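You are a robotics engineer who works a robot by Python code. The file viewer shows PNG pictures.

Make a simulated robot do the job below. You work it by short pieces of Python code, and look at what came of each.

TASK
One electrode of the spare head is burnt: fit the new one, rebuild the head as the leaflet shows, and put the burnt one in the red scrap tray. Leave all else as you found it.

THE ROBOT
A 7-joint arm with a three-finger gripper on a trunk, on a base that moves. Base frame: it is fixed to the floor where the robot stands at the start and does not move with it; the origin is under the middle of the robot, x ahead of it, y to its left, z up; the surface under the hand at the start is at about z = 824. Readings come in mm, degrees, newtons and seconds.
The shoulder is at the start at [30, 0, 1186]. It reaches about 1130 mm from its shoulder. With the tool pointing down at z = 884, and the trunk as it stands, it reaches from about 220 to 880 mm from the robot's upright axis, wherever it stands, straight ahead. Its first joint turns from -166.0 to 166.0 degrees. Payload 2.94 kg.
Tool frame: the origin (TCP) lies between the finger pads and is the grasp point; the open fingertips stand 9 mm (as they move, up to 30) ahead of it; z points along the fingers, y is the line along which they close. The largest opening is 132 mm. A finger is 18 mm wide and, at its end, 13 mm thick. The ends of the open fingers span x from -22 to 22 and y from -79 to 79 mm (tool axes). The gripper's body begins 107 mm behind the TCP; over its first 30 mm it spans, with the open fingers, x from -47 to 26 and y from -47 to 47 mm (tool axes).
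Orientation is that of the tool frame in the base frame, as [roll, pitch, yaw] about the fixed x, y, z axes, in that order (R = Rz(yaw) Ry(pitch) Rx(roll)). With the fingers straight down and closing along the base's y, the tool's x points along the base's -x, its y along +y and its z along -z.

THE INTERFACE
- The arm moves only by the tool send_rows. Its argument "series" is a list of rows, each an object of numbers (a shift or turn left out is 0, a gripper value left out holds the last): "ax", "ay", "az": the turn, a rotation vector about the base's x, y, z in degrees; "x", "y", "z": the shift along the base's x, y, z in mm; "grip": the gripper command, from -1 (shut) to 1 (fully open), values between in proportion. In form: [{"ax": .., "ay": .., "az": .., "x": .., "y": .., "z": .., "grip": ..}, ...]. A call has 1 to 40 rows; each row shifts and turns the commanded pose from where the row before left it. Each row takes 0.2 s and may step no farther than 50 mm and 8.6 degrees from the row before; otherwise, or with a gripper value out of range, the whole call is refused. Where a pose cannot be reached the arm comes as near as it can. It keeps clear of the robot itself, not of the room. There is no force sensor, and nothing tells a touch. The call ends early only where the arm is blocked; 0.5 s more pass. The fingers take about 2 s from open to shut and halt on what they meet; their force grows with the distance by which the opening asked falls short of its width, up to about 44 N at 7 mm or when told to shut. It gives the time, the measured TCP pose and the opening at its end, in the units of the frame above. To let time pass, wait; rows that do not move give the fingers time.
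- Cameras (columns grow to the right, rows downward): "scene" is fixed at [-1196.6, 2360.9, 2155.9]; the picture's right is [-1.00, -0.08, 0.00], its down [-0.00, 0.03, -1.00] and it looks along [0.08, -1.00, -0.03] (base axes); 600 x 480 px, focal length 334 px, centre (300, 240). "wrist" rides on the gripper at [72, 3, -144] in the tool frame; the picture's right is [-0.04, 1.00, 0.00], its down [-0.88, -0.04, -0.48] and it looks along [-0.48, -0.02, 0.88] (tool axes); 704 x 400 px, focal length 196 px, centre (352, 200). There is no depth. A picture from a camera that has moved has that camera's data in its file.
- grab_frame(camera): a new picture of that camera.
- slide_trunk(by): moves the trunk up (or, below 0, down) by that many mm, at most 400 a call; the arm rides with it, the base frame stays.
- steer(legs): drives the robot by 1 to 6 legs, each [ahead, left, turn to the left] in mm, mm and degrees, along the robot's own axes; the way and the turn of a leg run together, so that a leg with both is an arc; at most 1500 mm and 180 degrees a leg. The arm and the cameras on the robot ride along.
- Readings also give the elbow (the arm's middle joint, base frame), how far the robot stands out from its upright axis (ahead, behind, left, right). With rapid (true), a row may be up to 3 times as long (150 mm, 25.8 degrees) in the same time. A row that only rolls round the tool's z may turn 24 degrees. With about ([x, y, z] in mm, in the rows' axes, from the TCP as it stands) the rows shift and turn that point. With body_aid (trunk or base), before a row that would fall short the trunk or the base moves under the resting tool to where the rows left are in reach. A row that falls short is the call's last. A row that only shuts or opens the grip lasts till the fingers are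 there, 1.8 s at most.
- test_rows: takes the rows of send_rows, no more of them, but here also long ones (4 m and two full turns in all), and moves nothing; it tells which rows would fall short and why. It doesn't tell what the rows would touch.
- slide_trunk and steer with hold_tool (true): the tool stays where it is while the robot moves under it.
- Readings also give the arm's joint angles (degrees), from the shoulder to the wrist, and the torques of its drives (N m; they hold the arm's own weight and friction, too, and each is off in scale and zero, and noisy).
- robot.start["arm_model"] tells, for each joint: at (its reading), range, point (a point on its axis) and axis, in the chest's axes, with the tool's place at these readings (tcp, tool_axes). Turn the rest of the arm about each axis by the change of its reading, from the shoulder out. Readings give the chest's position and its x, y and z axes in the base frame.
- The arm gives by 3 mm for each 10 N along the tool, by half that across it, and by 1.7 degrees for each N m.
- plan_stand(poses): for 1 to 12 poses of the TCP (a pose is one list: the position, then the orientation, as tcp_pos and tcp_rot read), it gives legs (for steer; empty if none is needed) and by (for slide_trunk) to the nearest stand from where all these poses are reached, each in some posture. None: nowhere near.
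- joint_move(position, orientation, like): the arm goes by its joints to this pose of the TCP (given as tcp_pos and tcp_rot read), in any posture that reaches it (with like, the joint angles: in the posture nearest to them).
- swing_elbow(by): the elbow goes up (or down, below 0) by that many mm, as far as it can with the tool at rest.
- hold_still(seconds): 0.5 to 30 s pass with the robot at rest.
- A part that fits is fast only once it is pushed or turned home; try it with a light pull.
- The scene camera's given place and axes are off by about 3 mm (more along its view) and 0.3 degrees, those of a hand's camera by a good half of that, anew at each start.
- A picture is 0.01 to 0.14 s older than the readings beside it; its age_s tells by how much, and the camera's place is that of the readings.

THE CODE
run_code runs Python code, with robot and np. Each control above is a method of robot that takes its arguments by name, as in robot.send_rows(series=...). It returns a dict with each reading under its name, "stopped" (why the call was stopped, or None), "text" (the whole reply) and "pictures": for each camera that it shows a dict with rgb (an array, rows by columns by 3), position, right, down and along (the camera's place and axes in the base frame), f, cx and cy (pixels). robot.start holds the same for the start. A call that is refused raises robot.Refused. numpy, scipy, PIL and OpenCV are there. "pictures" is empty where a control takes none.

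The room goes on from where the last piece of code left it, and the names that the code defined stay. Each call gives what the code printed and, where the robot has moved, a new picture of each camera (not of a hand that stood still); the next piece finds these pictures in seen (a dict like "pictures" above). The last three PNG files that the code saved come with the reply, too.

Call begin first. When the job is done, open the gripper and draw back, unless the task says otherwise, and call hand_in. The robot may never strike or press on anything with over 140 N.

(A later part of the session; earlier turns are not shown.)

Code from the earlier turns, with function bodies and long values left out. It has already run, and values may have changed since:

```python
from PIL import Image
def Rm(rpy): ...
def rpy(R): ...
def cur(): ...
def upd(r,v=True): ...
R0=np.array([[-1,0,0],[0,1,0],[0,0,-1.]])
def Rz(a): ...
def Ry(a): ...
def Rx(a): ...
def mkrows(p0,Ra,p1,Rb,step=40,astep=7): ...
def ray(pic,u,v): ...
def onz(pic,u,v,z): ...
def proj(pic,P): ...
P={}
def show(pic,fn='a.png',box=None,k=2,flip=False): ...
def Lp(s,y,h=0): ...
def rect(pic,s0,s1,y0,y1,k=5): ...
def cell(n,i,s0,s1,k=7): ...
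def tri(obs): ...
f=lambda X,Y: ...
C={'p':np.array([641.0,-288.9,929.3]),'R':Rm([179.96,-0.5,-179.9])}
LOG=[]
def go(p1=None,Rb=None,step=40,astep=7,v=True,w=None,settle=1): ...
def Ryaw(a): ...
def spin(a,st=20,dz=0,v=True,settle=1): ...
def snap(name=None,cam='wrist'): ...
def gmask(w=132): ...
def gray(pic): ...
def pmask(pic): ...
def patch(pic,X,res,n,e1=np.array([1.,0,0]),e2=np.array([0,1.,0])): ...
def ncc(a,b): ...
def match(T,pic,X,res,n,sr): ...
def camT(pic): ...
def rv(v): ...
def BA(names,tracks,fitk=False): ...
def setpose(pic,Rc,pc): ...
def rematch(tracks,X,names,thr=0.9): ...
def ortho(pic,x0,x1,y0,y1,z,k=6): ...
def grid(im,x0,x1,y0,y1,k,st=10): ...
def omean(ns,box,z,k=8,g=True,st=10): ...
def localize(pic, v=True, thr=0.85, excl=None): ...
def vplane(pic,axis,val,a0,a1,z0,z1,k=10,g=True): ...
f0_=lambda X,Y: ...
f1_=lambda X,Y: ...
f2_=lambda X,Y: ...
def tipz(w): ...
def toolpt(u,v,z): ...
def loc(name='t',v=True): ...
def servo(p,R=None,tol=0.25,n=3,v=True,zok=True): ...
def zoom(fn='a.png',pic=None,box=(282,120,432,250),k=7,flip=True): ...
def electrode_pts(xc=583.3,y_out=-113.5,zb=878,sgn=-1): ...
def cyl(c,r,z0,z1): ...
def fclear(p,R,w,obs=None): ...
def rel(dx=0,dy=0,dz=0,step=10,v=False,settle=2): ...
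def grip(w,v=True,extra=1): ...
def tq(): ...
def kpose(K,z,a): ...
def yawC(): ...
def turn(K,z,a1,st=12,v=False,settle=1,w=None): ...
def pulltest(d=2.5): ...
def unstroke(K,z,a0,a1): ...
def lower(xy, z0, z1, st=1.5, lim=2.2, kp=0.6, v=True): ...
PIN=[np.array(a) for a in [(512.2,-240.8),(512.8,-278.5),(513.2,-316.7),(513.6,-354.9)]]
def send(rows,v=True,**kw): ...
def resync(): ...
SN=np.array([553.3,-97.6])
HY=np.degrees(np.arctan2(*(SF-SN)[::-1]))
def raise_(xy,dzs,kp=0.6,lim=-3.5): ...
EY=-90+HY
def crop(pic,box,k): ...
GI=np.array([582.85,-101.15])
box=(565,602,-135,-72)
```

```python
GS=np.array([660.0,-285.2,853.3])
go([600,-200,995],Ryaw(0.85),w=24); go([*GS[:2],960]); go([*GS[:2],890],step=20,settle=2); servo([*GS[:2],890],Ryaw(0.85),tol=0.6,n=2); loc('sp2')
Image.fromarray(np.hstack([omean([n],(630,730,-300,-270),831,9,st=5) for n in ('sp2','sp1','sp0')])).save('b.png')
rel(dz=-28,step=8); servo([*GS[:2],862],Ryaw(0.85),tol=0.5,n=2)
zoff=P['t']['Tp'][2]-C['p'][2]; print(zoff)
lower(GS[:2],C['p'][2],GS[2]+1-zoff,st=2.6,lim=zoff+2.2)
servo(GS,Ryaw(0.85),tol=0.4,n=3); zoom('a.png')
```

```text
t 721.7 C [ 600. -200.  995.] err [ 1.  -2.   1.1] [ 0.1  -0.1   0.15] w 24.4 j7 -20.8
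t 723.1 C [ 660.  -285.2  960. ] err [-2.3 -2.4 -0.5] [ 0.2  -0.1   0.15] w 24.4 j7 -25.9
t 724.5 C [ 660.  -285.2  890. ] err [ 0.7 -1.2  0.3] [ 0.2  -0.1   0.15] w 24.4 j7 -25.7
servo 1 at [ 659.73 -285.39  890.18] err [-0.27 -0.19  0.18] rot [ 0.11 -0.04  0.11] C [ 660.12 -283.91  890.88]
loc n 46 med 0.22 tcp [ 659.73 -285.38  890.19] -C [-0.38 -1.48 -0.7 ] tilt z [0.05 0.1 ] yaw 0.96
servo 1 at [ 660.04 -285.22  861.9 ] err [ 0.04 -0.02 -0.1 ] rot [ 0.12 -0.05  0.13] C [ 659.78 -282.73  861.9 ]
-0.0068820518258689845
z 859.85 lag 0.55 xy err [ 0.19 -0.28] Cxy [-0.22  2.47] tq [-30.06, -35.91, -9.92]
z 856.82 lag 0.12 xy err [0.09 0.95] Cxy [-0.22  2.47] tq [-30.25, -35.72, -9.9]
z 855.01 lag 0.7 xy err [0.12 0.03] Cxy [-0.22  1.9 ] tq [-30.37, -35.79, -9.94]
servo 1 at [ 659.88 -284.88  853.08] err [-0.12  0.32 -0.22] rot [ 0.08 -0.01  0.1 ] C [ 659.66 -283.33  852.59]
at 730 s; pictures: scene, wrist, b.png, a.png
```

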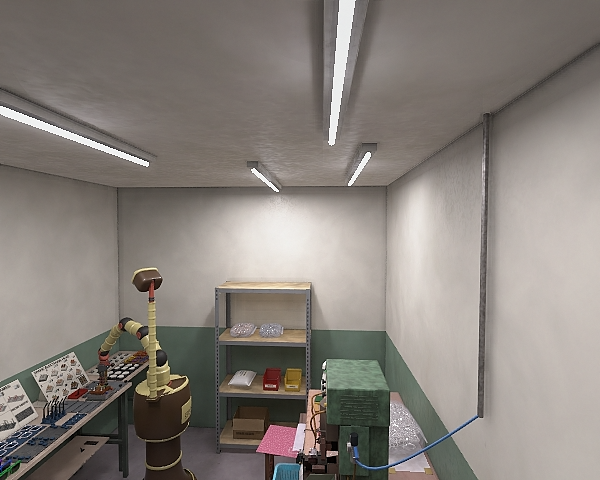

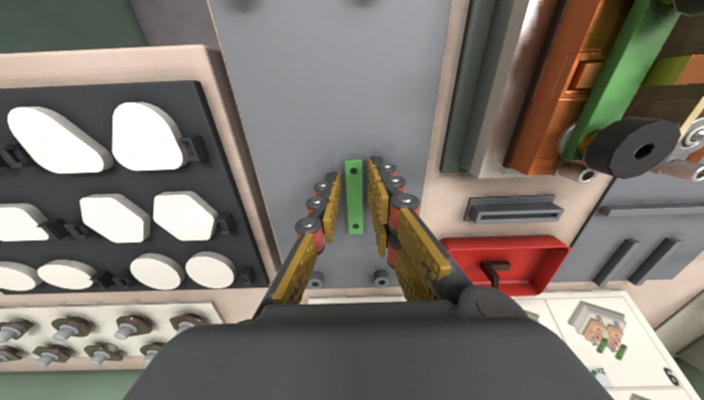

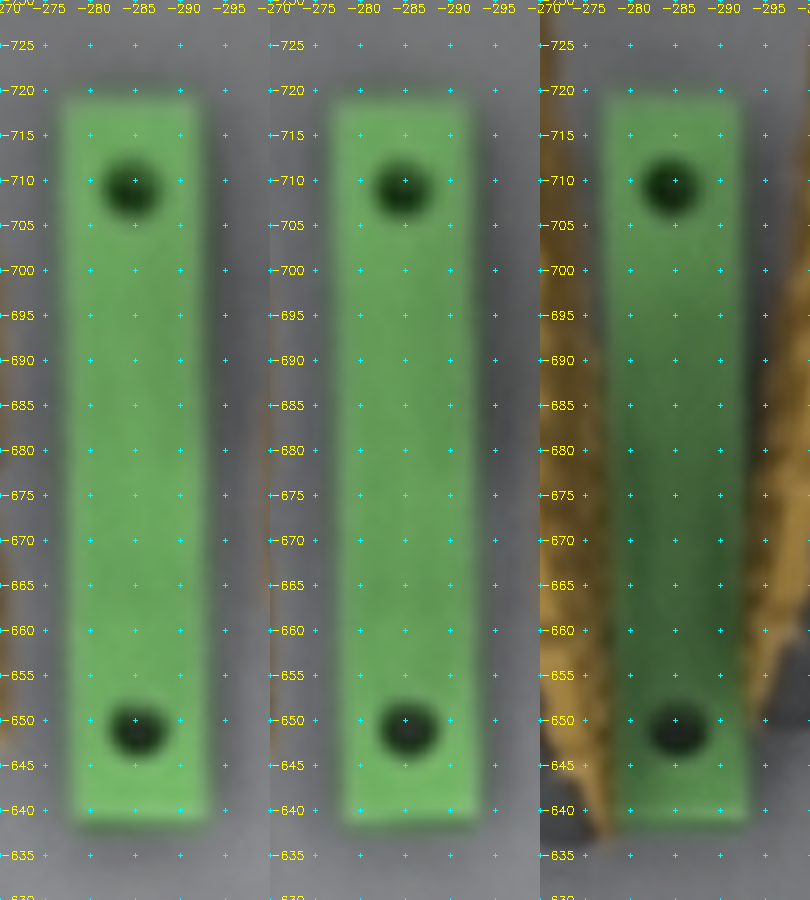

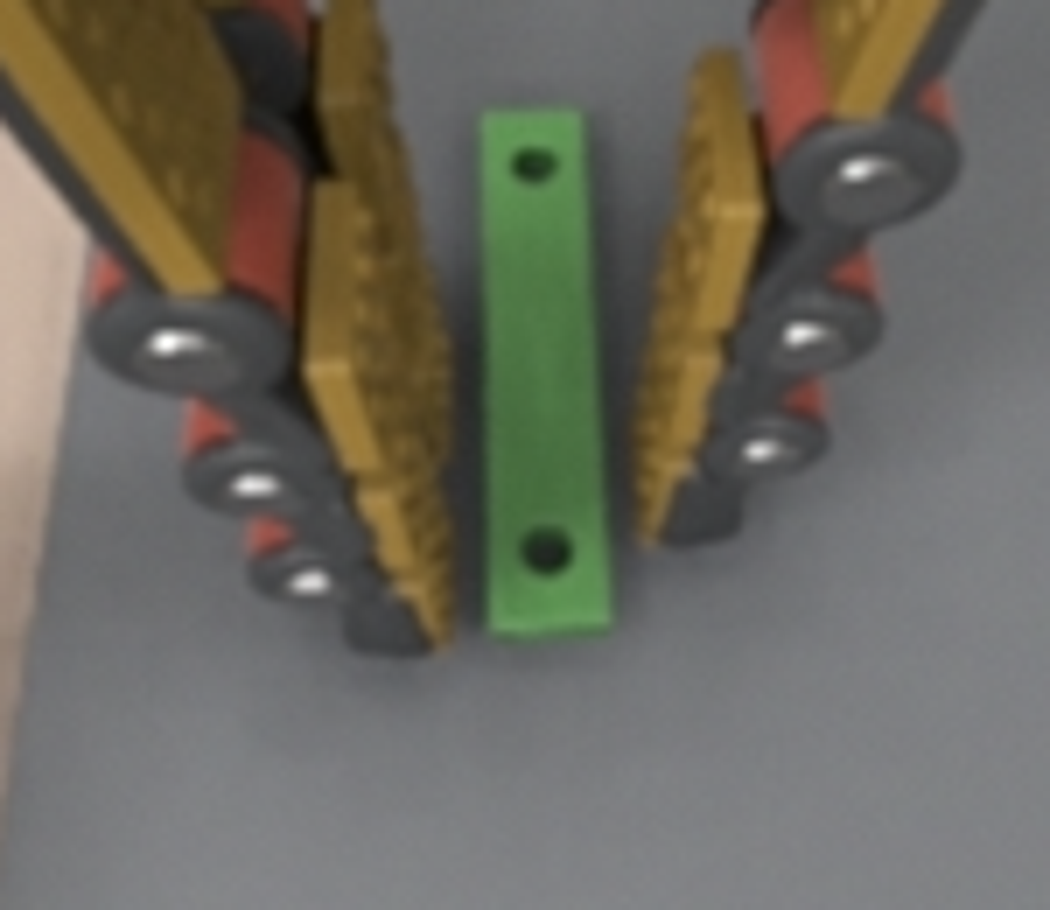

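```python
grip(5,extra=2); loc('sr0'); rel(dz=8,step=4); rel(dz=40,step=12); loc('sr1')
def darkc(pic,u,v,r=4.5):
    g=pic['rgb'][...,1].astype(float); U,V=np.meshgrid(np.arange(704)+.5,np.arange(400)+.5)
    for i in range(4):
        d=np.hypot(U-u,V-v); bg=np.median(g[(d>r-0.5)&(d<r+1.5)]); w=np.clip((bg-g)/(bg-g[d<r].min()),0.25,0.7)-0.25; w[d>r]=0
        u,v=(w*U).sum()/w.sum(),(w*V).sum()/w.sum()
    return u,v
for n in ('sp0','sr0','sr1'):
    a=darkc(P[n],354,171.5);b=darkc(P[n],356.2,227,4)
    print(n,np.round(a,2),np.round(b,2),[ (toolpt(*a,z).round(2),toolpt(*b,z).round(2)) for z in (22,23)])
rel(dz=85,step=25); go([563.8,-97.3,985],Ryaw(HY+0.1),step=30); go([563.8,-97.3,950],step=12,settle=2); servo([563.8,-97.3,950],Ryaw(HY+0.1),tol=0.4,n=3); zoom()
```

```text
grip 5 -> 15.2 t 731.6
loc n 38 med 0.4 tcp [ 659.86 -285.21  852.86] -C [ 0.2  -1.88  0.26] tilt z [0.01 0.15] yaw 0.97
loc n 48 med 0.25 tcp [ 659.65 -285.09  901.25] -C [-0.02 -1.75  0.66] tilt z [-0.    0.16] yaw 0.96
sp0 [354.14 171.5 ] [356.24 227.05] [(array([10.81,  0.15, 22.  ]), array([-4.973e+01, -4.000e-02,  2.200e+01])), (array([10.45,  0.15, 23.  ]), array([-5.047e+01, -5.000e-02,  2.300e+01]))]
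sr0 [354.34 171.2 ] [356.06 226.39] [(array([11.09,  0.34, 22.  ]), array([-48.89,  -0.2 ,  22.  ])), (array([10.72,  0.34, 23.  ]), array([-49.62,  -0.21,  23.  ]))]
sr1 [358.13 173.57] [356.19 226.75] [(array([ 8.71,  3.63, 22.  ]), array([-49.35,  -0.08,  22.  ])), (array([ 8.33,  3.64, 23.  ]), array([-50.09,  -0.09,  23.  ]))]
t 738.9 C [563.8 -97.3 985. ] err [-0.5 -1.1  0.8] [ 0.1  -0.1   0.13] w 14.3 j7 -11.8
t 740.3 C [563.8 -97.3 950. ] err [-0.5 -0.6  0.8] [ 0.3  -0.3  -0.16] w 14.3 j7 -11.4
servo 3 at [563.02 -98.41 950.  ] err [-0.78 -1.11  0.  ] rot [ 0.17 -0.09  0.19] C [563.83 -97.24 949.03]
at 742 s; pictures: scene, wrist, a.png
```

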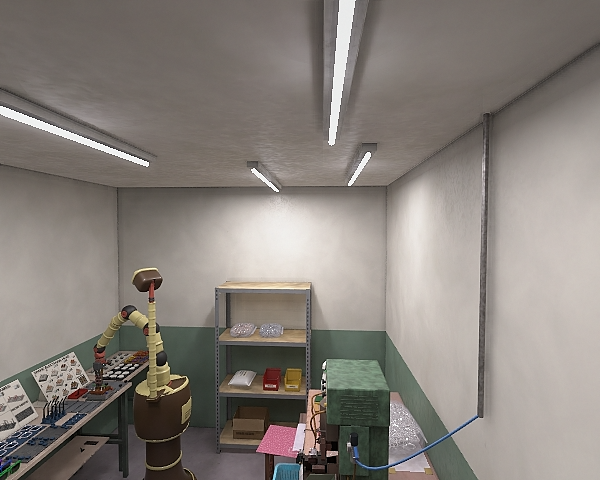

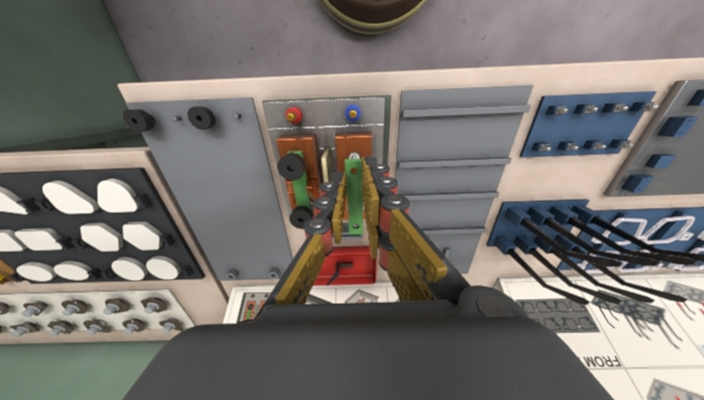

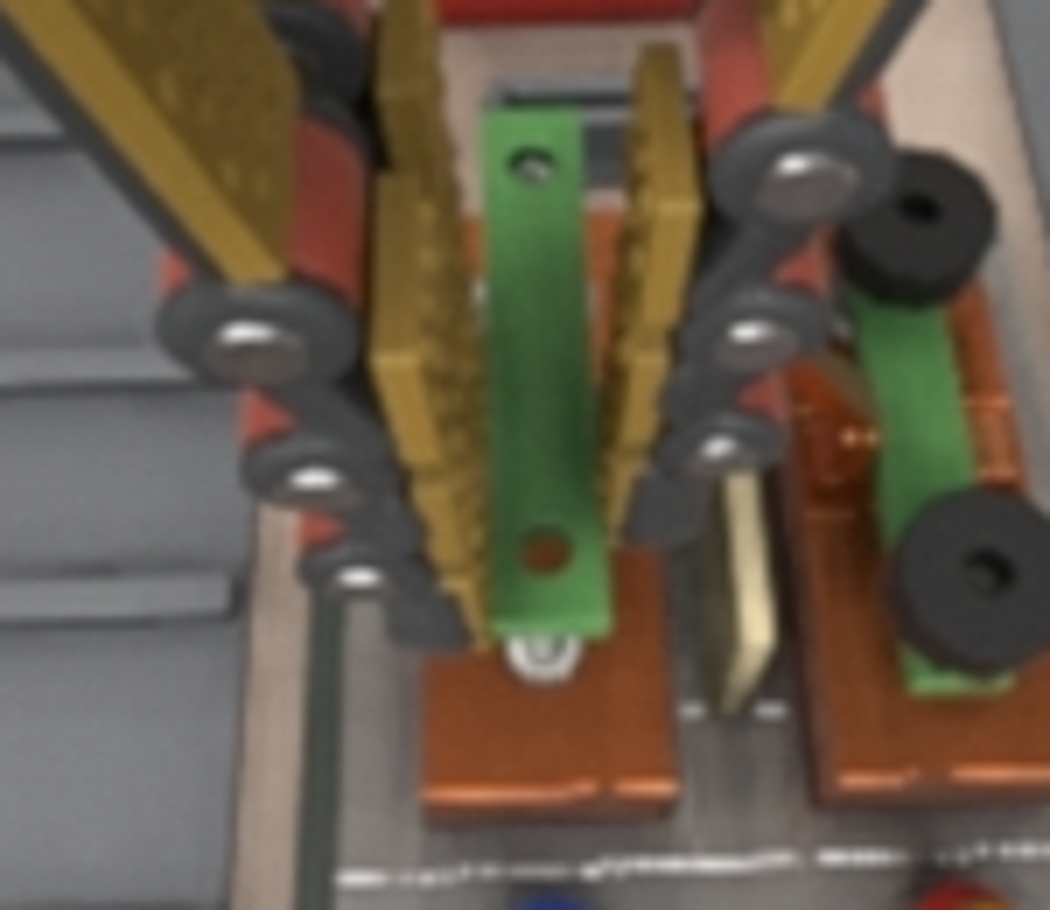

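```python
T2=np.array([563.9,-97.5])
rel(dz=-11,step=4); servo([*T2,938.5],Ryaw(HY),tol=0.35,n=5)
zoff=P['t']['Tp'][2]-C['p'][2]; print(zoff)
ok=lower(T2,C['p'][2],928,st=1.3,lim=2.8,kp=0.5); print(ok); zoom()
```

```text
servo 5 at [564.71 -97.53 939.09] err [ 0.81 -0.03  0.59] rot [ 0.13  0.01 -0.2 ] C [565.01 -96.71 937.8 ]
1.2884971485115102
z 937.35 lag 0.85 xy err [ 0.83 -0.  ] Cxy [0.7  0.79] tq [-22.74, -32.62, -8.62]
z 936.83 lag 1.63 xy err [0.73 0.04] Cxy [0.29 0.79] tq [-22.67, -32.59, -8.64]
z 935.23 lag 1.33 xy err [-0.24  0.01] Cxy [-0.08  0.79] tq [-22.46, -32.79, -9.19]
z 933.65 lag 1.05 xy err [-0.13 -0.01] Cxy [-0.08  0.79] tq [-22.32, -33.16, -9.32]
z 932.23 lag 0.93 xy err [0.28 0.09] Cxy [-0.08  0.79] tq [-22.96, -32.48, -8.54]
z 930.61 lag 0.61 xy err [0.31 0.22] Cxy [-0.08  0.79] tq [-22.93, -32.33, -8.57]
z 929.41 lag 0.71 xy err [-0.99  0.3 ] Cxy [-0.23  0.79] tq [-22.37, -31.96, -9.07]
z 928.44 lag 0.44 xy err [0.22 0.38] Cxy [0.26 0.64] tq [-23.12, -32.37, -9.0]
True
at 753 s; pictures: scene, wrist, a.png
```

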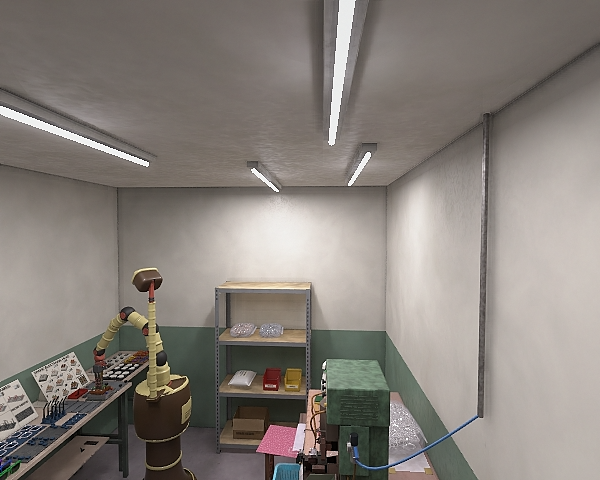

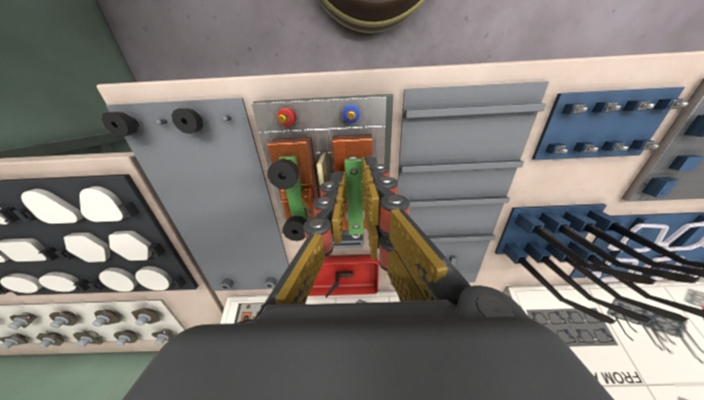

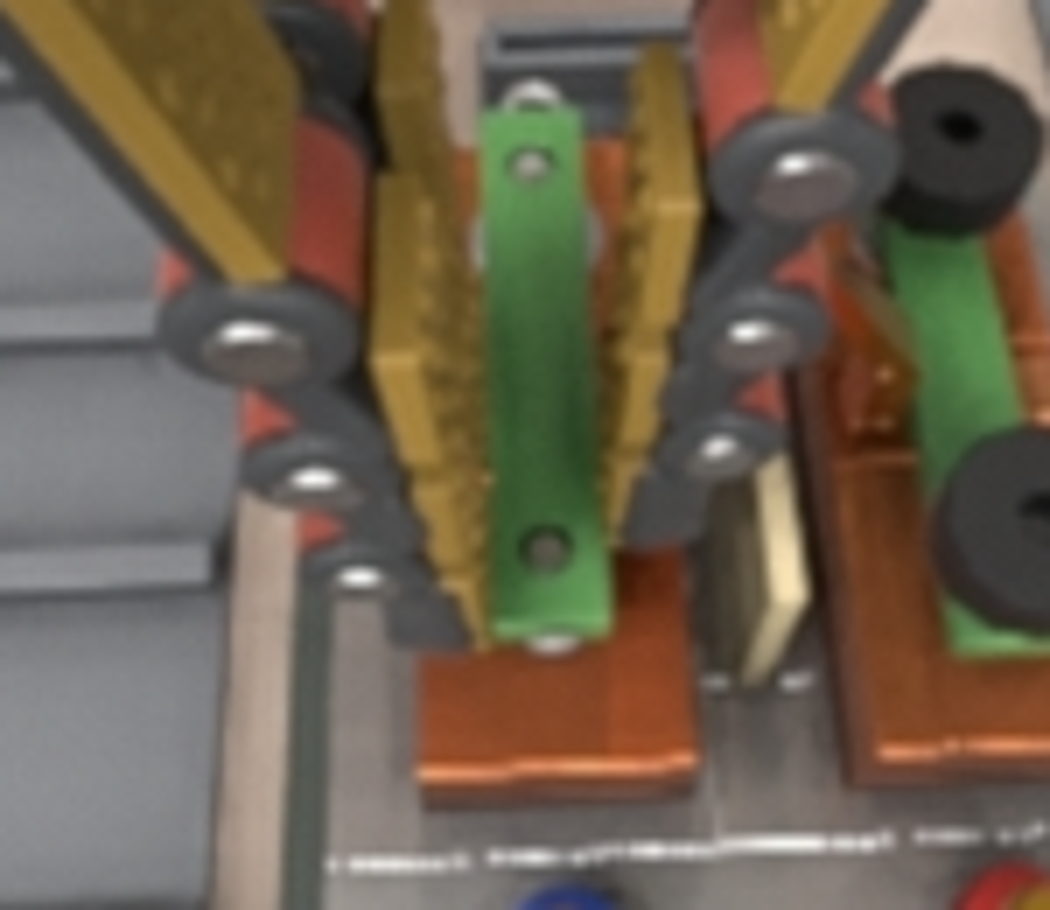

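```python
T2=np.array([563.8,-97.2])
ok=lower(T2,C['p'][2],910.5,st=1.75,lim=2.4,kp=0.5); print(ok); loc('si0'); zoom('a.png',P['si0'])
```

```text
z 926.91 lag 0.66 xy err [0.38 0.12] Cxy [0.2  0.34] tq [-22.88, -32.5, -8.52]
z 925.46 lag 0.96 xy err [-0.57  0.02] Cxy [0.01 0.34] tq [-22.68, -32.51, -8.92]
z 923.73 lag 0.98 xy err [-0.41 -0.38] Cxy [0.3  0.34] tq [-23.05, -32.34, -8.26]
z 921.49 lag 0.49 xy err [-0.4  -0.21] Cxy [0.51 0.53] tq [-23.08, -32.17, -8.39]
z 919.74 lag 0.49 xy err [0.33 0.03] Cxy [0.7  0.53] tq [-23.16, -32.71, -8.95]
z 918.23 lag 0.73 xy err [-0.46  0.03] Cxy [0.54 0.53] tq [-22.96, -32.62, -8.65]
z 916.12 lag 0.37 xy err [0.36 0.14] Cxy [0.77 0.53] tq [-22.65, -32.49, -8.83]
z 914.43 lag 0.43 xy err [0.34 0.23] Cxy [0.59 0.53] tq [-23.04, -32.94, -8.94]
z 914.32 lag 2.07 xy err [0.15 0.21] Cxy [0.42 0.53] tq [-20.88, -30.5, -7.8]
z 914.22 lag 3.72 xy err [0.29 0.29] Cxy [0.42 0.53] tq [-19.67, -28.66, -7.86]
False
loc n 57 med 0.26 tcp [564.07 -96.91 914.22] -C [-0.15 -0.24  3.72] tilt z [0.06 0.14] yaw 0.45
at 760 s; pictures: scene, wrist, a.png
```

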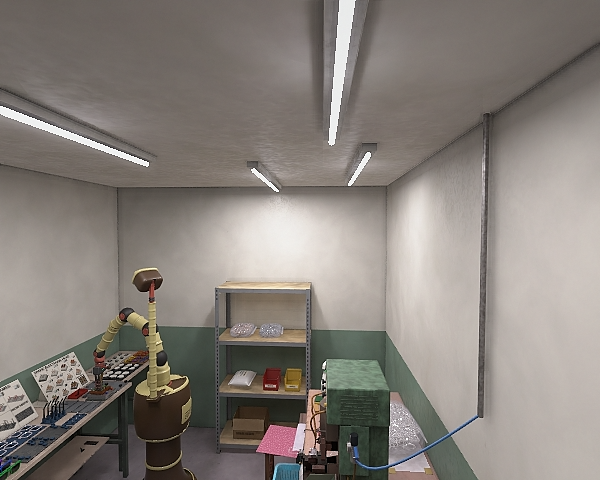

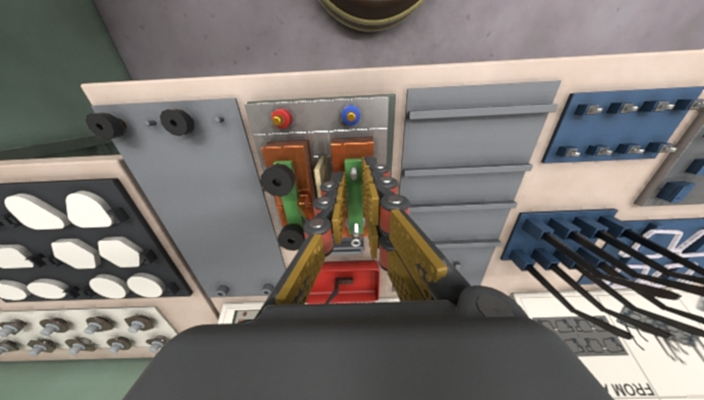

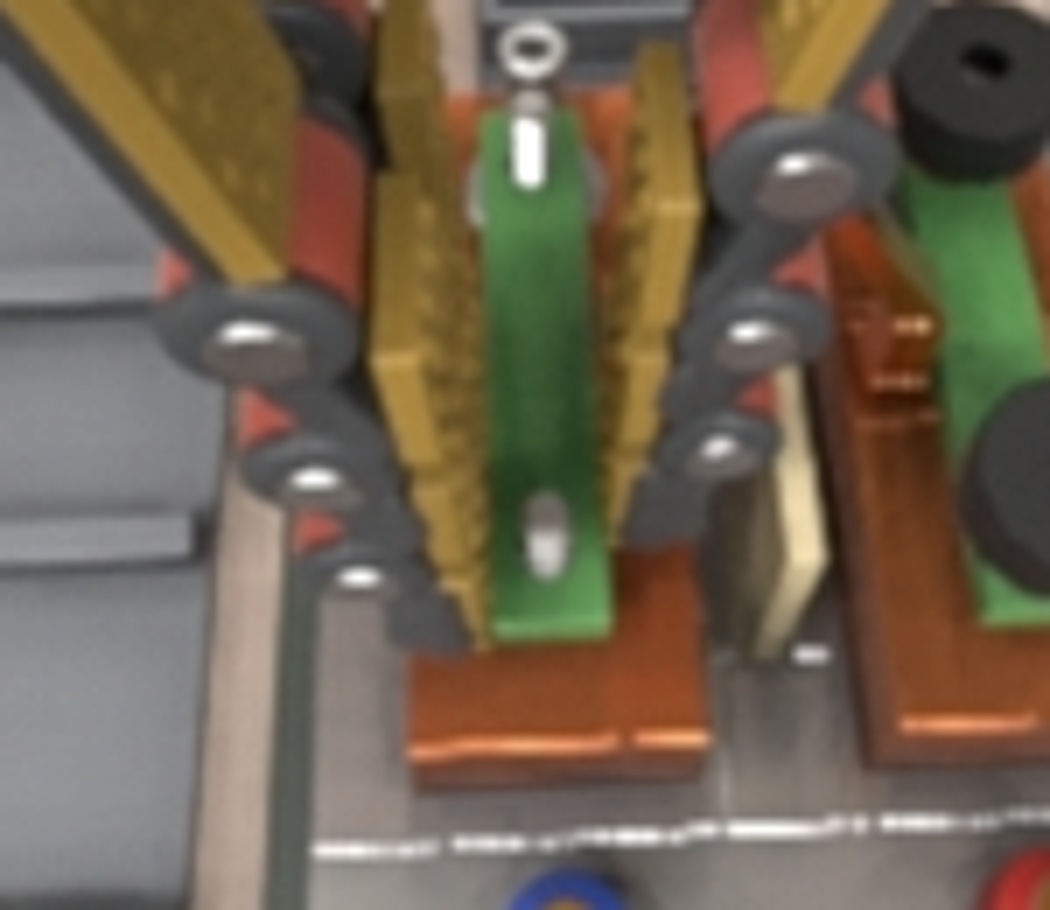

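```python
rel(dz=3.6); grip(21); rel(dz=20,step=5); rel(dz=50,step=14)
Rs=Rz(-90)@Ry(-40)@R0
go([583,-115,990],Rs,w=60); go([583,-140,964],Rs,settle=2); loc('s2')
Image.fromarray(np.vstack([vplane(P[n],'y',-97,645,520,865,930,9) for n in ('s2','s1')])).save('b.png')
go([583,-115,995],Rs); go([560,-200,995],Ryaw(0),w=34)
KP=PIN[1]-(Ryaw(0)@np.array([0.3,0.7,0]))[:2]
go([*KP,960]); go([*KP,895],step=20,settle=2); servo([*KP,895],Ryaw(0),tol=0.6,n=2); loc('kp1')
Image.fromarray(np.hstack([omean([n],(495,531,-373,-260),845,8,st=5) for n in ('kp1',)])).save('a.png')
```

```text
grip 21 -> 21.0 t 761.4
t 768.2 C [ 583. -115.  990.] err [ 0.3 -1.  -0.9] [-0.6   0.08  0.14] w 60.2 j7 130.6
t 769.1 C [ 583. -140.  964.] err [-1.4 -0.2 -1.2] [-0.5  -0.15 -0.07] w 60.2 j7 131.4
few 3
t 770.1 C [ 583. -115.  995.] err [ 1.3 -0.9 -1.8] [-0.4  0.  -0.2] w 60.2 j7 130.0
t 773.9 C [ 560. -200.  995.] err [-1.7 -1.4 -1.1] [-0.  -0.2 -0.2] w 33.9 j7 -21.0
t 775.2 C [ 513.1 -279.2  960. ] err [-2.  -1.6 -0.7] [-0.  -0.3 -0.2] w 33.9 j7 -30.7
t 776.6 C [ 513.1 -279.2  895. ] err [-0.8 -2.3 -2.3] [-0.  -0.3 -0.2] w 33.9 j7 -30.6
servo 2 at [ 513.42 -278.71  894.55] err [ 0.32  0.49 -0.45] rot [ 0.04 -0.23 -0.14] C [ 514.07 -276.96  896.65]
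loc n 33 med 0.46 tcp [ 513.43 -278.7   894.55] -C [-0.65 -1.74 -2.1 ] tilt z [0.23 0.04] yaw -0.15
at 778 s; pictures: scene, wrist, b.png, a.png
```

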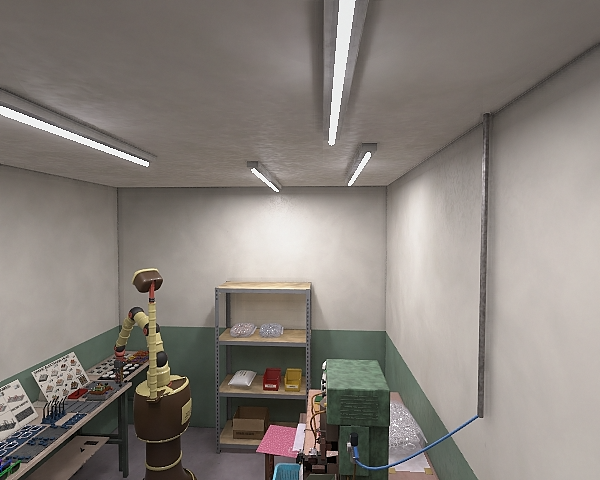

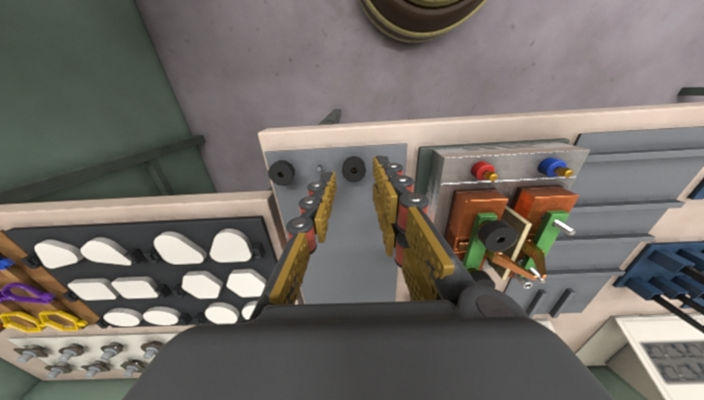

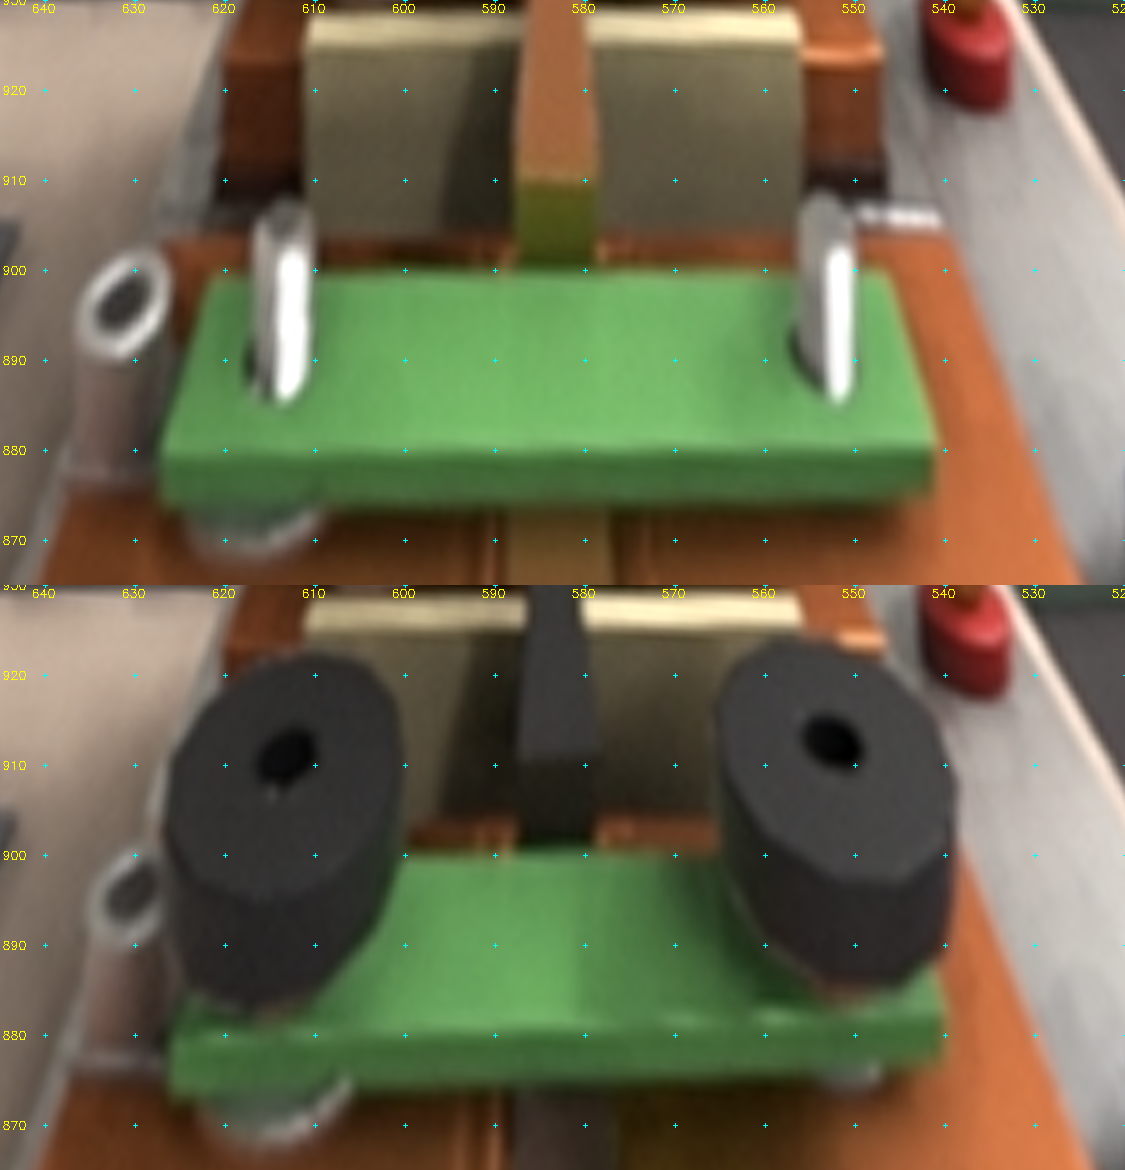

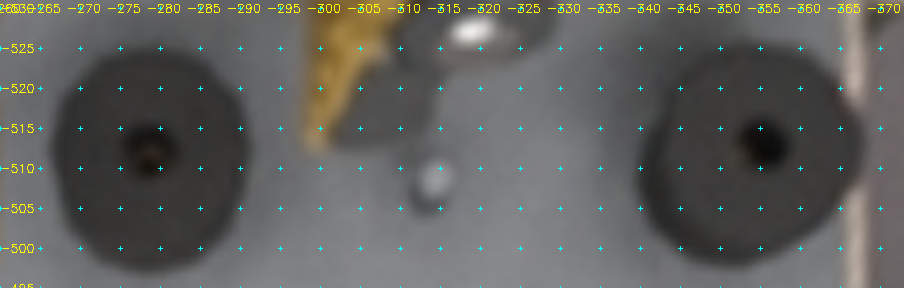

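```python
KP=np.array([512.5,-278.7])-(Ryaw(0)@np.array([0.0,0.6,0]))[:2]
rel(dz=-22,step=8); servo([*KP,872],Ryaw(0),tol=0.5,n=2)
zoff=P['t']['Tp'][2]-C['p'][2]
lower(KP,C['p'][2],861.5-zoff,st=3.5,lim=zoff+2.5); servo([*KP,861.5],Ryaw(0),tol=0.45,n=3)
grip(15,extra=2); loc('kr0'); loc(v=False); raise_(P['kr0']['Tp'][:2],[3,4,6],lim=-6); rel(dz=30,step=10); loc('kr1')
for n in ('kr0','kr1'):
    a=darkc(P[n],355,184.3,5); print(n,np.round(a,2),toolpt(*a,P['kr0']['Tp'][2]-845).round(2))
zoom('a.png',P['kr1'],(315,150,395,220),12)
```

```text
servo 2 at [ 512.77 -279.61  871.55] err [ 0.27 -0.31 -0.45] rot [ 0.05 -0.22 -0.15] C [ 512.93 -277.24  872.6 ]
z 867.99 lag -1.1 xy err [ 0.05 -0.2 ] Cxy [0.43 2.25] tq [-24.66, -31.9, -7.53]
z 864.47 lag -1.12 xy err [ 1.08 -0.21] Cxy [0.43 2.25] tq [-24.5, -31.92, -7.61]
z 861.69 lag -0.85 xy err [-0.44 -0.09] Cxy [-0.21  2.25] tq [-24.64, -31.96, -7.28]
servo 3 at [ 512.66 -280.3   860.17] err [ 0.16 -1.   -1.33] rot [ 0.02 -0.22 -0.09] C [ 513.01 -277.33  861.93]
grip 15 -> 24.4 t 786.4
loc n 28 med 0.61 tcp [ 512.73 -280.18  860.64] -C [-0.28 -2.85 -1.29] tilt z [0.11 0.12] yaw -0.13
z 863.27 lag -1.66 xy err [0.65 0.3 ] Cxy [0.28 2.85] tq [-24.15, -31.89, -7.71] w 24.4
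z 866.64 lag -2.3 xy err [-0.38  0.65] Cxy [-0.11  2.85] tq [-24.04, -32.41, -8.15] w 24.4
z 873.37 lag -1.57 xy err [-0.16  0.59] Cxy [-0.11  2.46] tq [-23.87, -32.46, -8.2] w 24.4
loc n 34 med 0.42 tcp [ 512.5  -279.24  904.41] -C [-0.12 -1.52 -0.53] tilt z [0.12 0.11] yaw -0.13
kr0 [355.67 185.14] [ 0.4   1.04 15.64]
kr1 [355.49 185.64] [-0.07  0.87 15.64]
at 790 s; pictures: scene, wrist, a.png
```

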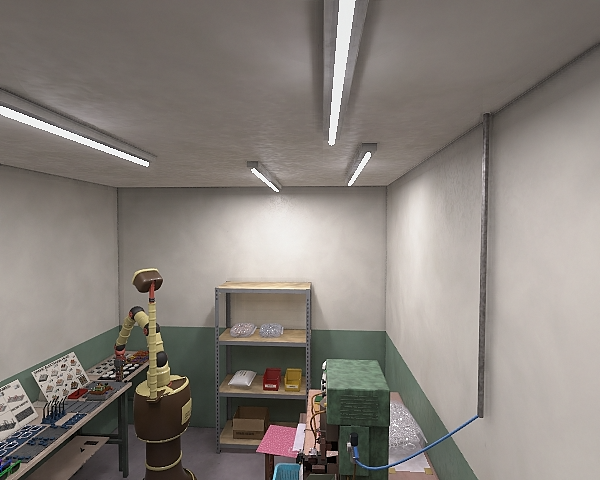

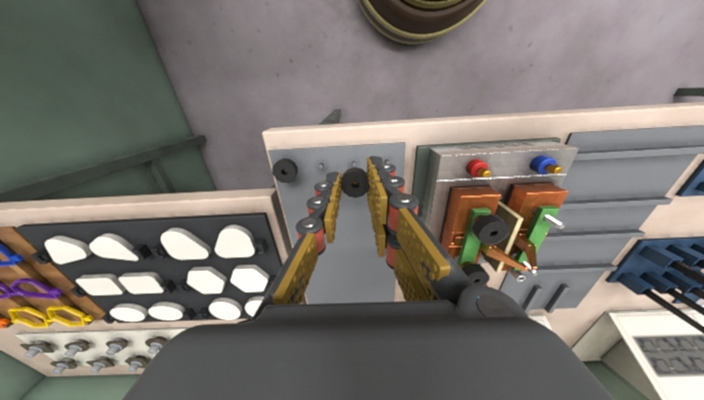

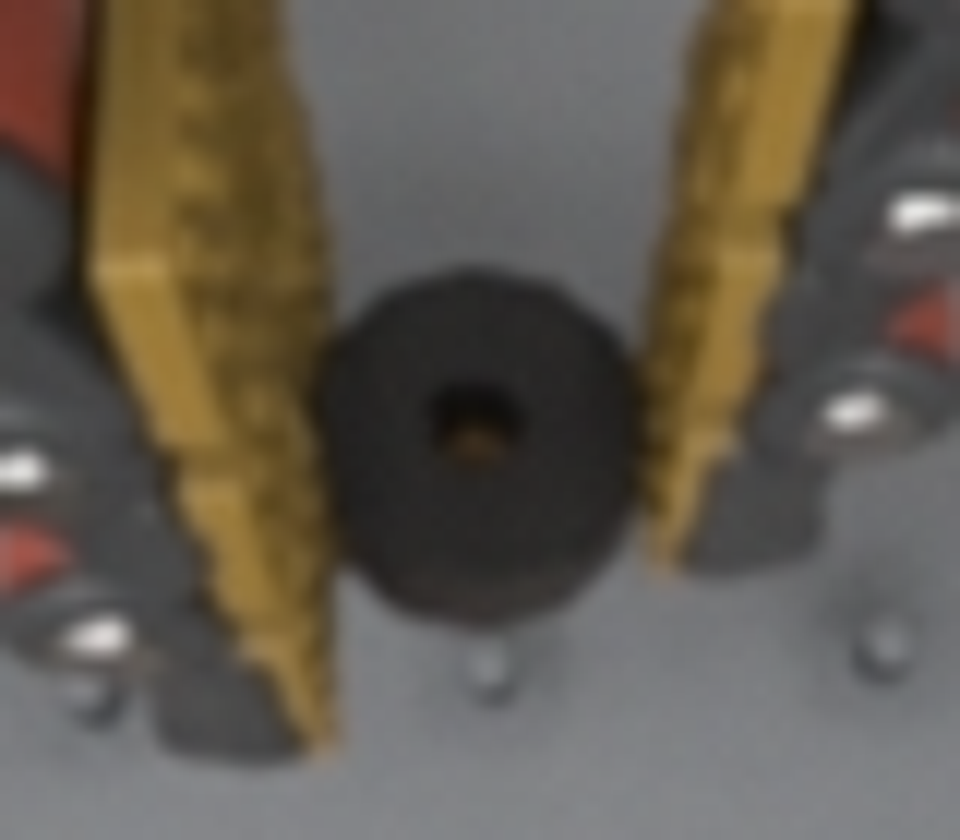

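```python
KH=np.array([0.7,0.75,0])
T3=SN-(Ryaw(21)@KH)[:2]; print(T3)
rel(dz=85,step=25); go([*T3,990],Ryaw(21),step=30); go([*T3,958],step=12,settle=2); servo([*T3,958],Ryaw(21),tol=0.5,n=2)
rel(dz=-12,step=4); servo([*T3,945.5],Ryaw(21),tol=0.35,n=5)
zoff=P['t']['Tp'][2]-C['p'][2]; print(zoff)
ok=lower(T3,C['p'][2],926,st=1.4,lim=max(zoff,0)+2.3,kp=0.5); print(ok); zoom()
```

```text
[554.22228226 -98.04932776]
t 794.5 C [554.2 -98.  990. ] err [-1.6 -3.3 -1.3] [ 0.29 -0.21  0.1 ] w 24.4 j7 -32.7
t 795.6 C [554.2 -98.  958. ] err [-2.3 -1.  -0.5] [ 0.2  -0.24  0.1 ] w 24.4 j7 -32.5
servo 2 at [554.81 -98.14 957.88] err [ 0.59 -0.09 -0.12] rot [ 0.23 -0.14  0.08] C [555.42 -97.07 959.24]
servo 1 at [554.55 -97.76 945.75] err [0.33 0.29 0.25] rot [ 0.23 -0.15  0.08] C [555.05 -97.2  946.53]
-0.7858738620191161
z 943.92 lag -1.21 xy err [ 0.43 -0.27] Cxy [0.66 0.84] tq [-22.3, -32.0, -8.73]
z 943.41 lag -0.32 xy err [0.39 0.08] Cxy [0.44 0.84] tq [-22.14, -32.43, -8.8]
z 941.05 lag -1.28 xy err [-0.61 -0.07] Cxy [0.25 0.84] tq [-21.81, -31.89, -9.06]
z 940.18 lag -0.75 xy err [-0.32 -0.08] Cxy [0.55 0.84] tq [-22.4, -32.2, -8.85]
z 938.45 lag -1.09 xy err [-0.37  0.18] Cxy [0.71 0.84] tq [-22.28, -32.03, -8.72]
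z 936.87 lag -1.26 xy err [-0.12 -0.06] Cxy [0.89 0.84] tq [-22.11, -33.32, -10.2]
z 936.44 lag -0.29 xy err [-0.04 -0.07] Cxy [0.89 0.84] tq [-22.52, -32.32, -9.06]
z 934.86 lag -0.48 xy err [-0.38  0.17] Cxy [0.89 0.84] tq [-21.86, -31.98, -8.97]
z 932.82 lag -1.11 xy err [-0.43 -0.18] Cxy [1.09 0.84] tq [-22.13, -32.63, -9.22]
z 931.53 lag -1.0 xy err [-0.57  0.05] Cxy [1.3  0.84] tq [-21.9, -33.96, -10.86]
z 931.58 lag 0.45 xy err [-0.54 -0.12] Cxy [1.58 0.84] tq [-20.69, -32.16, -10.35]
z 931.53 lag 1.79 xy err [-0.56 -0.11] Cxy [1.85 0.84] tq [-20.21, -32.38, -11.22]
z 931.55 lag 3.22 xy err [-0.46 -0.06] Cxy [2.13 0.84] tq [-18.54, -30.08, -10.92]
False
at 808 s; pictures: scene, wrist, a.png
```

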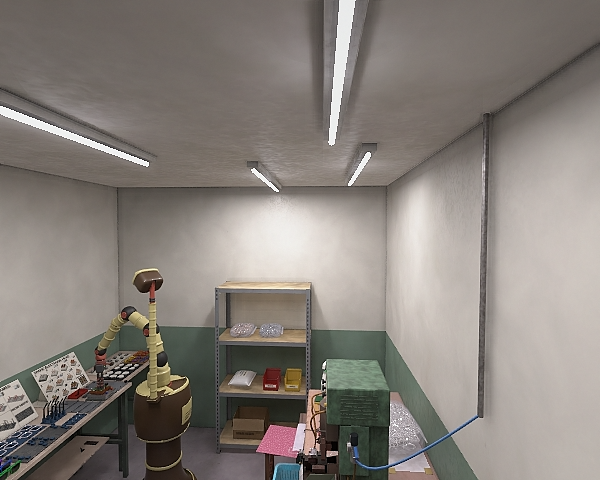

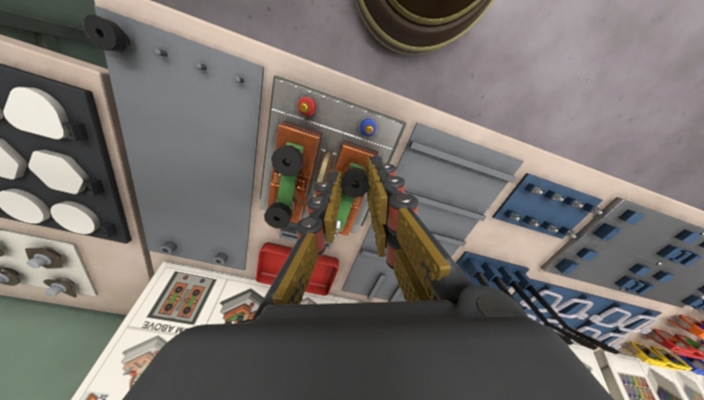

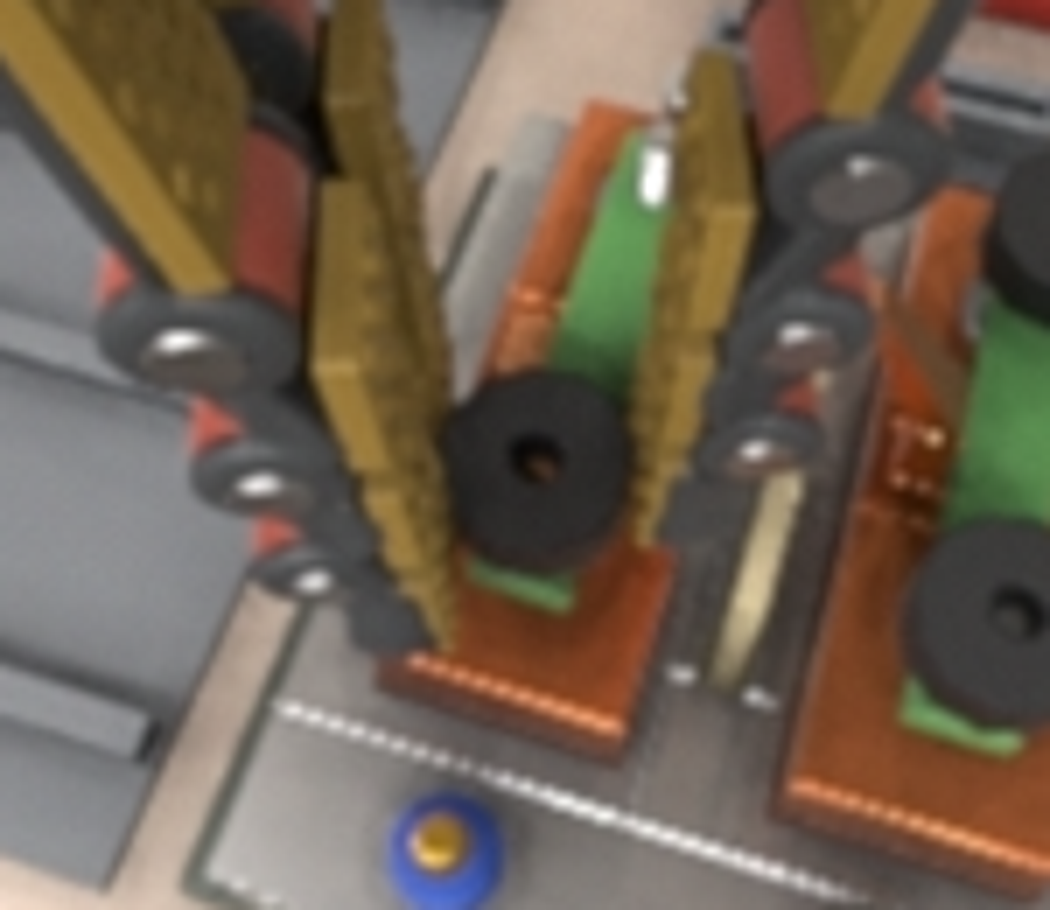

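```python
bias=np.array([-1.0,-0.85,-0.9]); KO=np.array([0.4,0.8,0]); KN=np.array([553.0,-97.55])
turn(KN,930.2,21); loc(); print(tq())
turn(KN,930.0,-45,settle=2); loc(); print(tq())
turn(KN,931.3,-45,settle=2); p0,p1=pulltest(2.5); print('pull',(p1-p0).round(2)); rel(dz=-2.5); zoom()
```

```text
loc n 32 med 0.28 tcp [553.83 -98.21 931.57] -C [-0.83 -0.91  0.47] tilt z [-0.18  0.17] yaw 21.05
[-2.59, -21.31, -31.31, -9.63, 0.17, -0.99, 0.15]
loc n 24 med 0.42 tcp [552.39 -98.86 931.  ] -C [-1.33 -1.31  0.1 ] tilt z [-0.03  0.26] yaw -44.68
[-3.06, -21.5, -31.97, -10.11, 0.14, -1.12, 0.28]
pull [-0.15  0.03 -0.08]
at 813 s; pictures: scene, wrist, a.png
```

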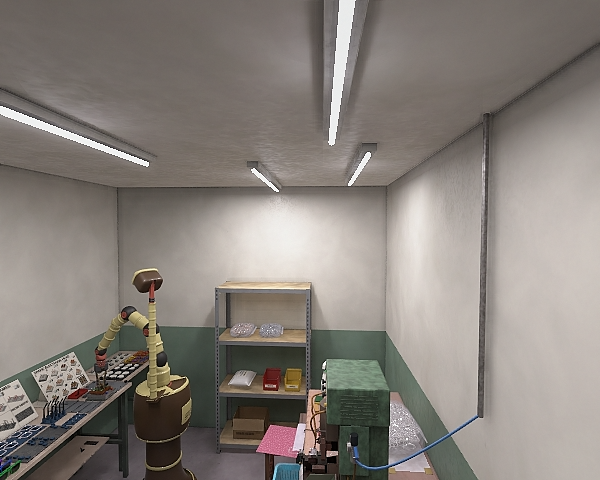

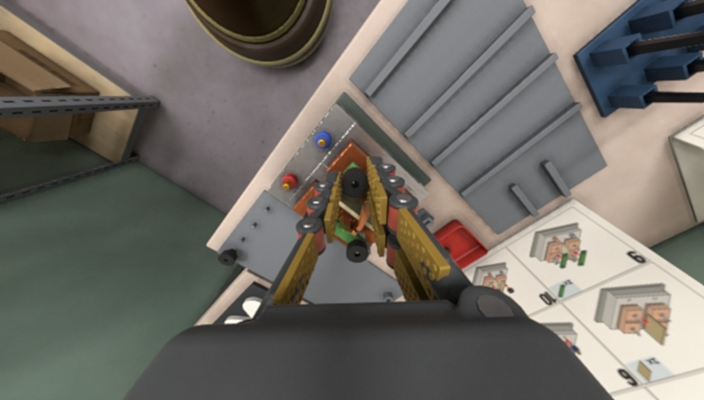

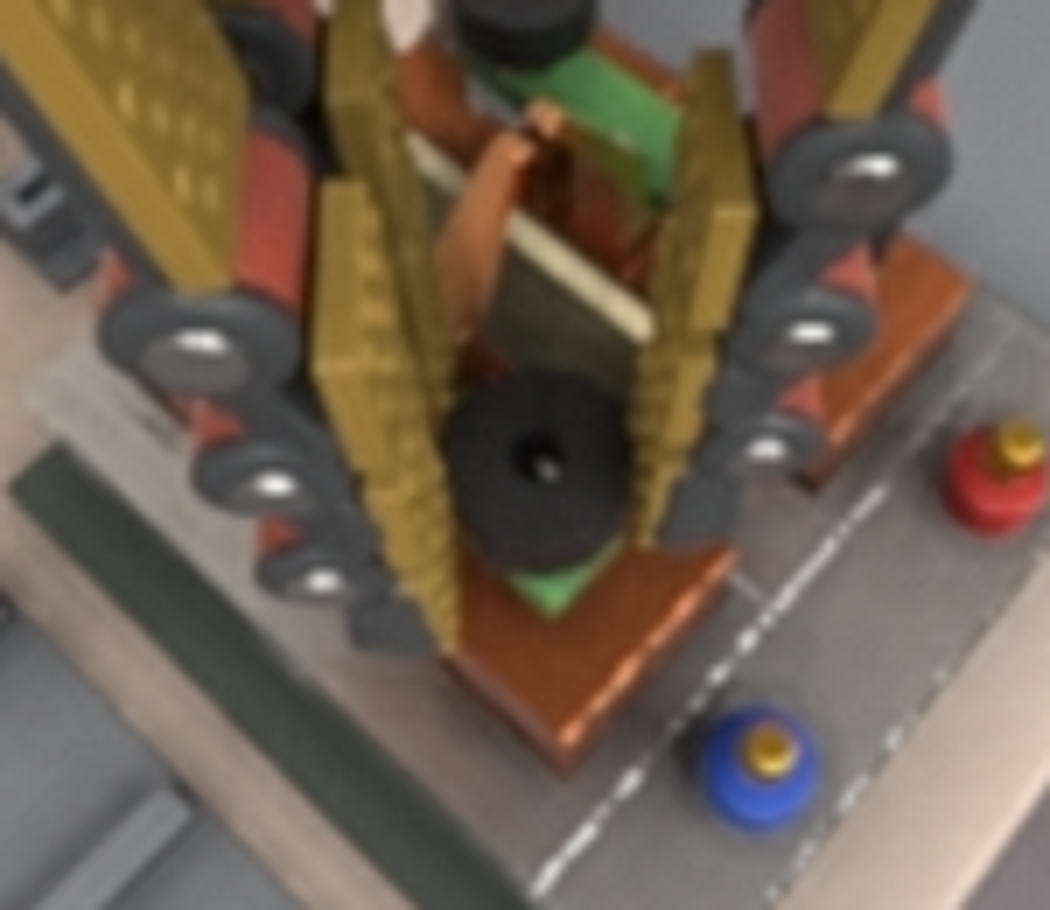

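```python
KO=np.array([0.1,0.9,0]); KN=np.array([553.1,-97.45])
ntt={'LN':1}
def instroke(K,z,a0,a1,key,w=15):
    grip(33,False); turn(K,z,a0); r0=grip(w,False); r=turn(K,z-0.3,a1,settle=2); ntt[key]+=1
    lagy=LOG[-1][3][2]
    print(ntt[key],'w',r0['grip_width'],r['grip_width'],'tq7',r['joint torques'][6],'yaw lag',round(lagy,2),'err',LOG[-1][2].round(1))
    return r['joint torques'][6],lagy
for i in range(17):
    t7,ly=instroke(KN,931.5-0.07*i,21,-45,'LN')
    if t7>0.7 or ly>1.2: break
loc(); zoom()
```

```text
2 w 24.0 24.0 tq7 0.13 yaw lag -0.3 err [-0.2 -1.5 -2.1]
3 w 24.5 24.5 tq7 0.15 yaw lag -0.2 err [-1.1 -1.4 -2. ]
4 w 23.9 23.9 tq7 0.2 yaw lag -0.4 err [ 0.8 -2.4 -0.9]
5 w 24.5 24.5 tq7 0.28 yaw lag -0.2 err [-0.8 -1.3 -0.4]
6 w 24.0 24.0 tq7 0.14 yaw lag -0.3 err [ 0.5 -0.9 -1.6]
7 w 24.4 24.4 tq7 0.23 yaw lag -0.2 err [-0.4 -0.5 -1.2]
8 w 24.0 24.0 tq7 0.21 yaw lag -0.4 err [-0.2 -1.3 -0.1]
9 w 24.6 24.6 tq7 0.27 yaw lag -0.2 err [-0.8 -1.5 -1. ]
10 w 24.1 24.1 tq7 0.25 yaw lag -0.0 err [-1.  -1.1  0.2]
11 w 24.0 24.0 tq7 0.26 yaw lag -0.1 err [-0.5 -0.2 -1.2]
12 w 24.6 24.6 tq7 0.23 yaw lag -0.3 err [-0.  -0.5 -0.2]
13 w 24.4 24.0 tq7 0.16 yaw lag 0.0 err [ 1.  -0.7 -0.3]
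14 w 24.2 24.2 tq7 0.17 yaw lag -0.1 err [ 1.1 -2.1 -1.3]
15 w 24.1 24.1 tq7 0.33 yaw lag -0.1 err [-0.5  0.2  0.9]
16 w 24.3 24.3 tq7 0.27 yaw lag -0.2 err [ 0.1 -1.2 -0.6]
17 w 24.2 24.2 tq7 0.16 yaw lag -0.1 err [ 0.2 -1.6  0.7]
18 w 24.6 24.6 tq7 0.23 yaw lag -0.2 err [ 0.2 -1.4 -0.6]
loc n 25 med 0.45 tcp [552.58 -98.69 930.93] -C [-0.96 -1.39 -0.05] tilt z [0.05 0.03] yaw -45.06
at 934 s; pictures: scene, wrist, a.png
```

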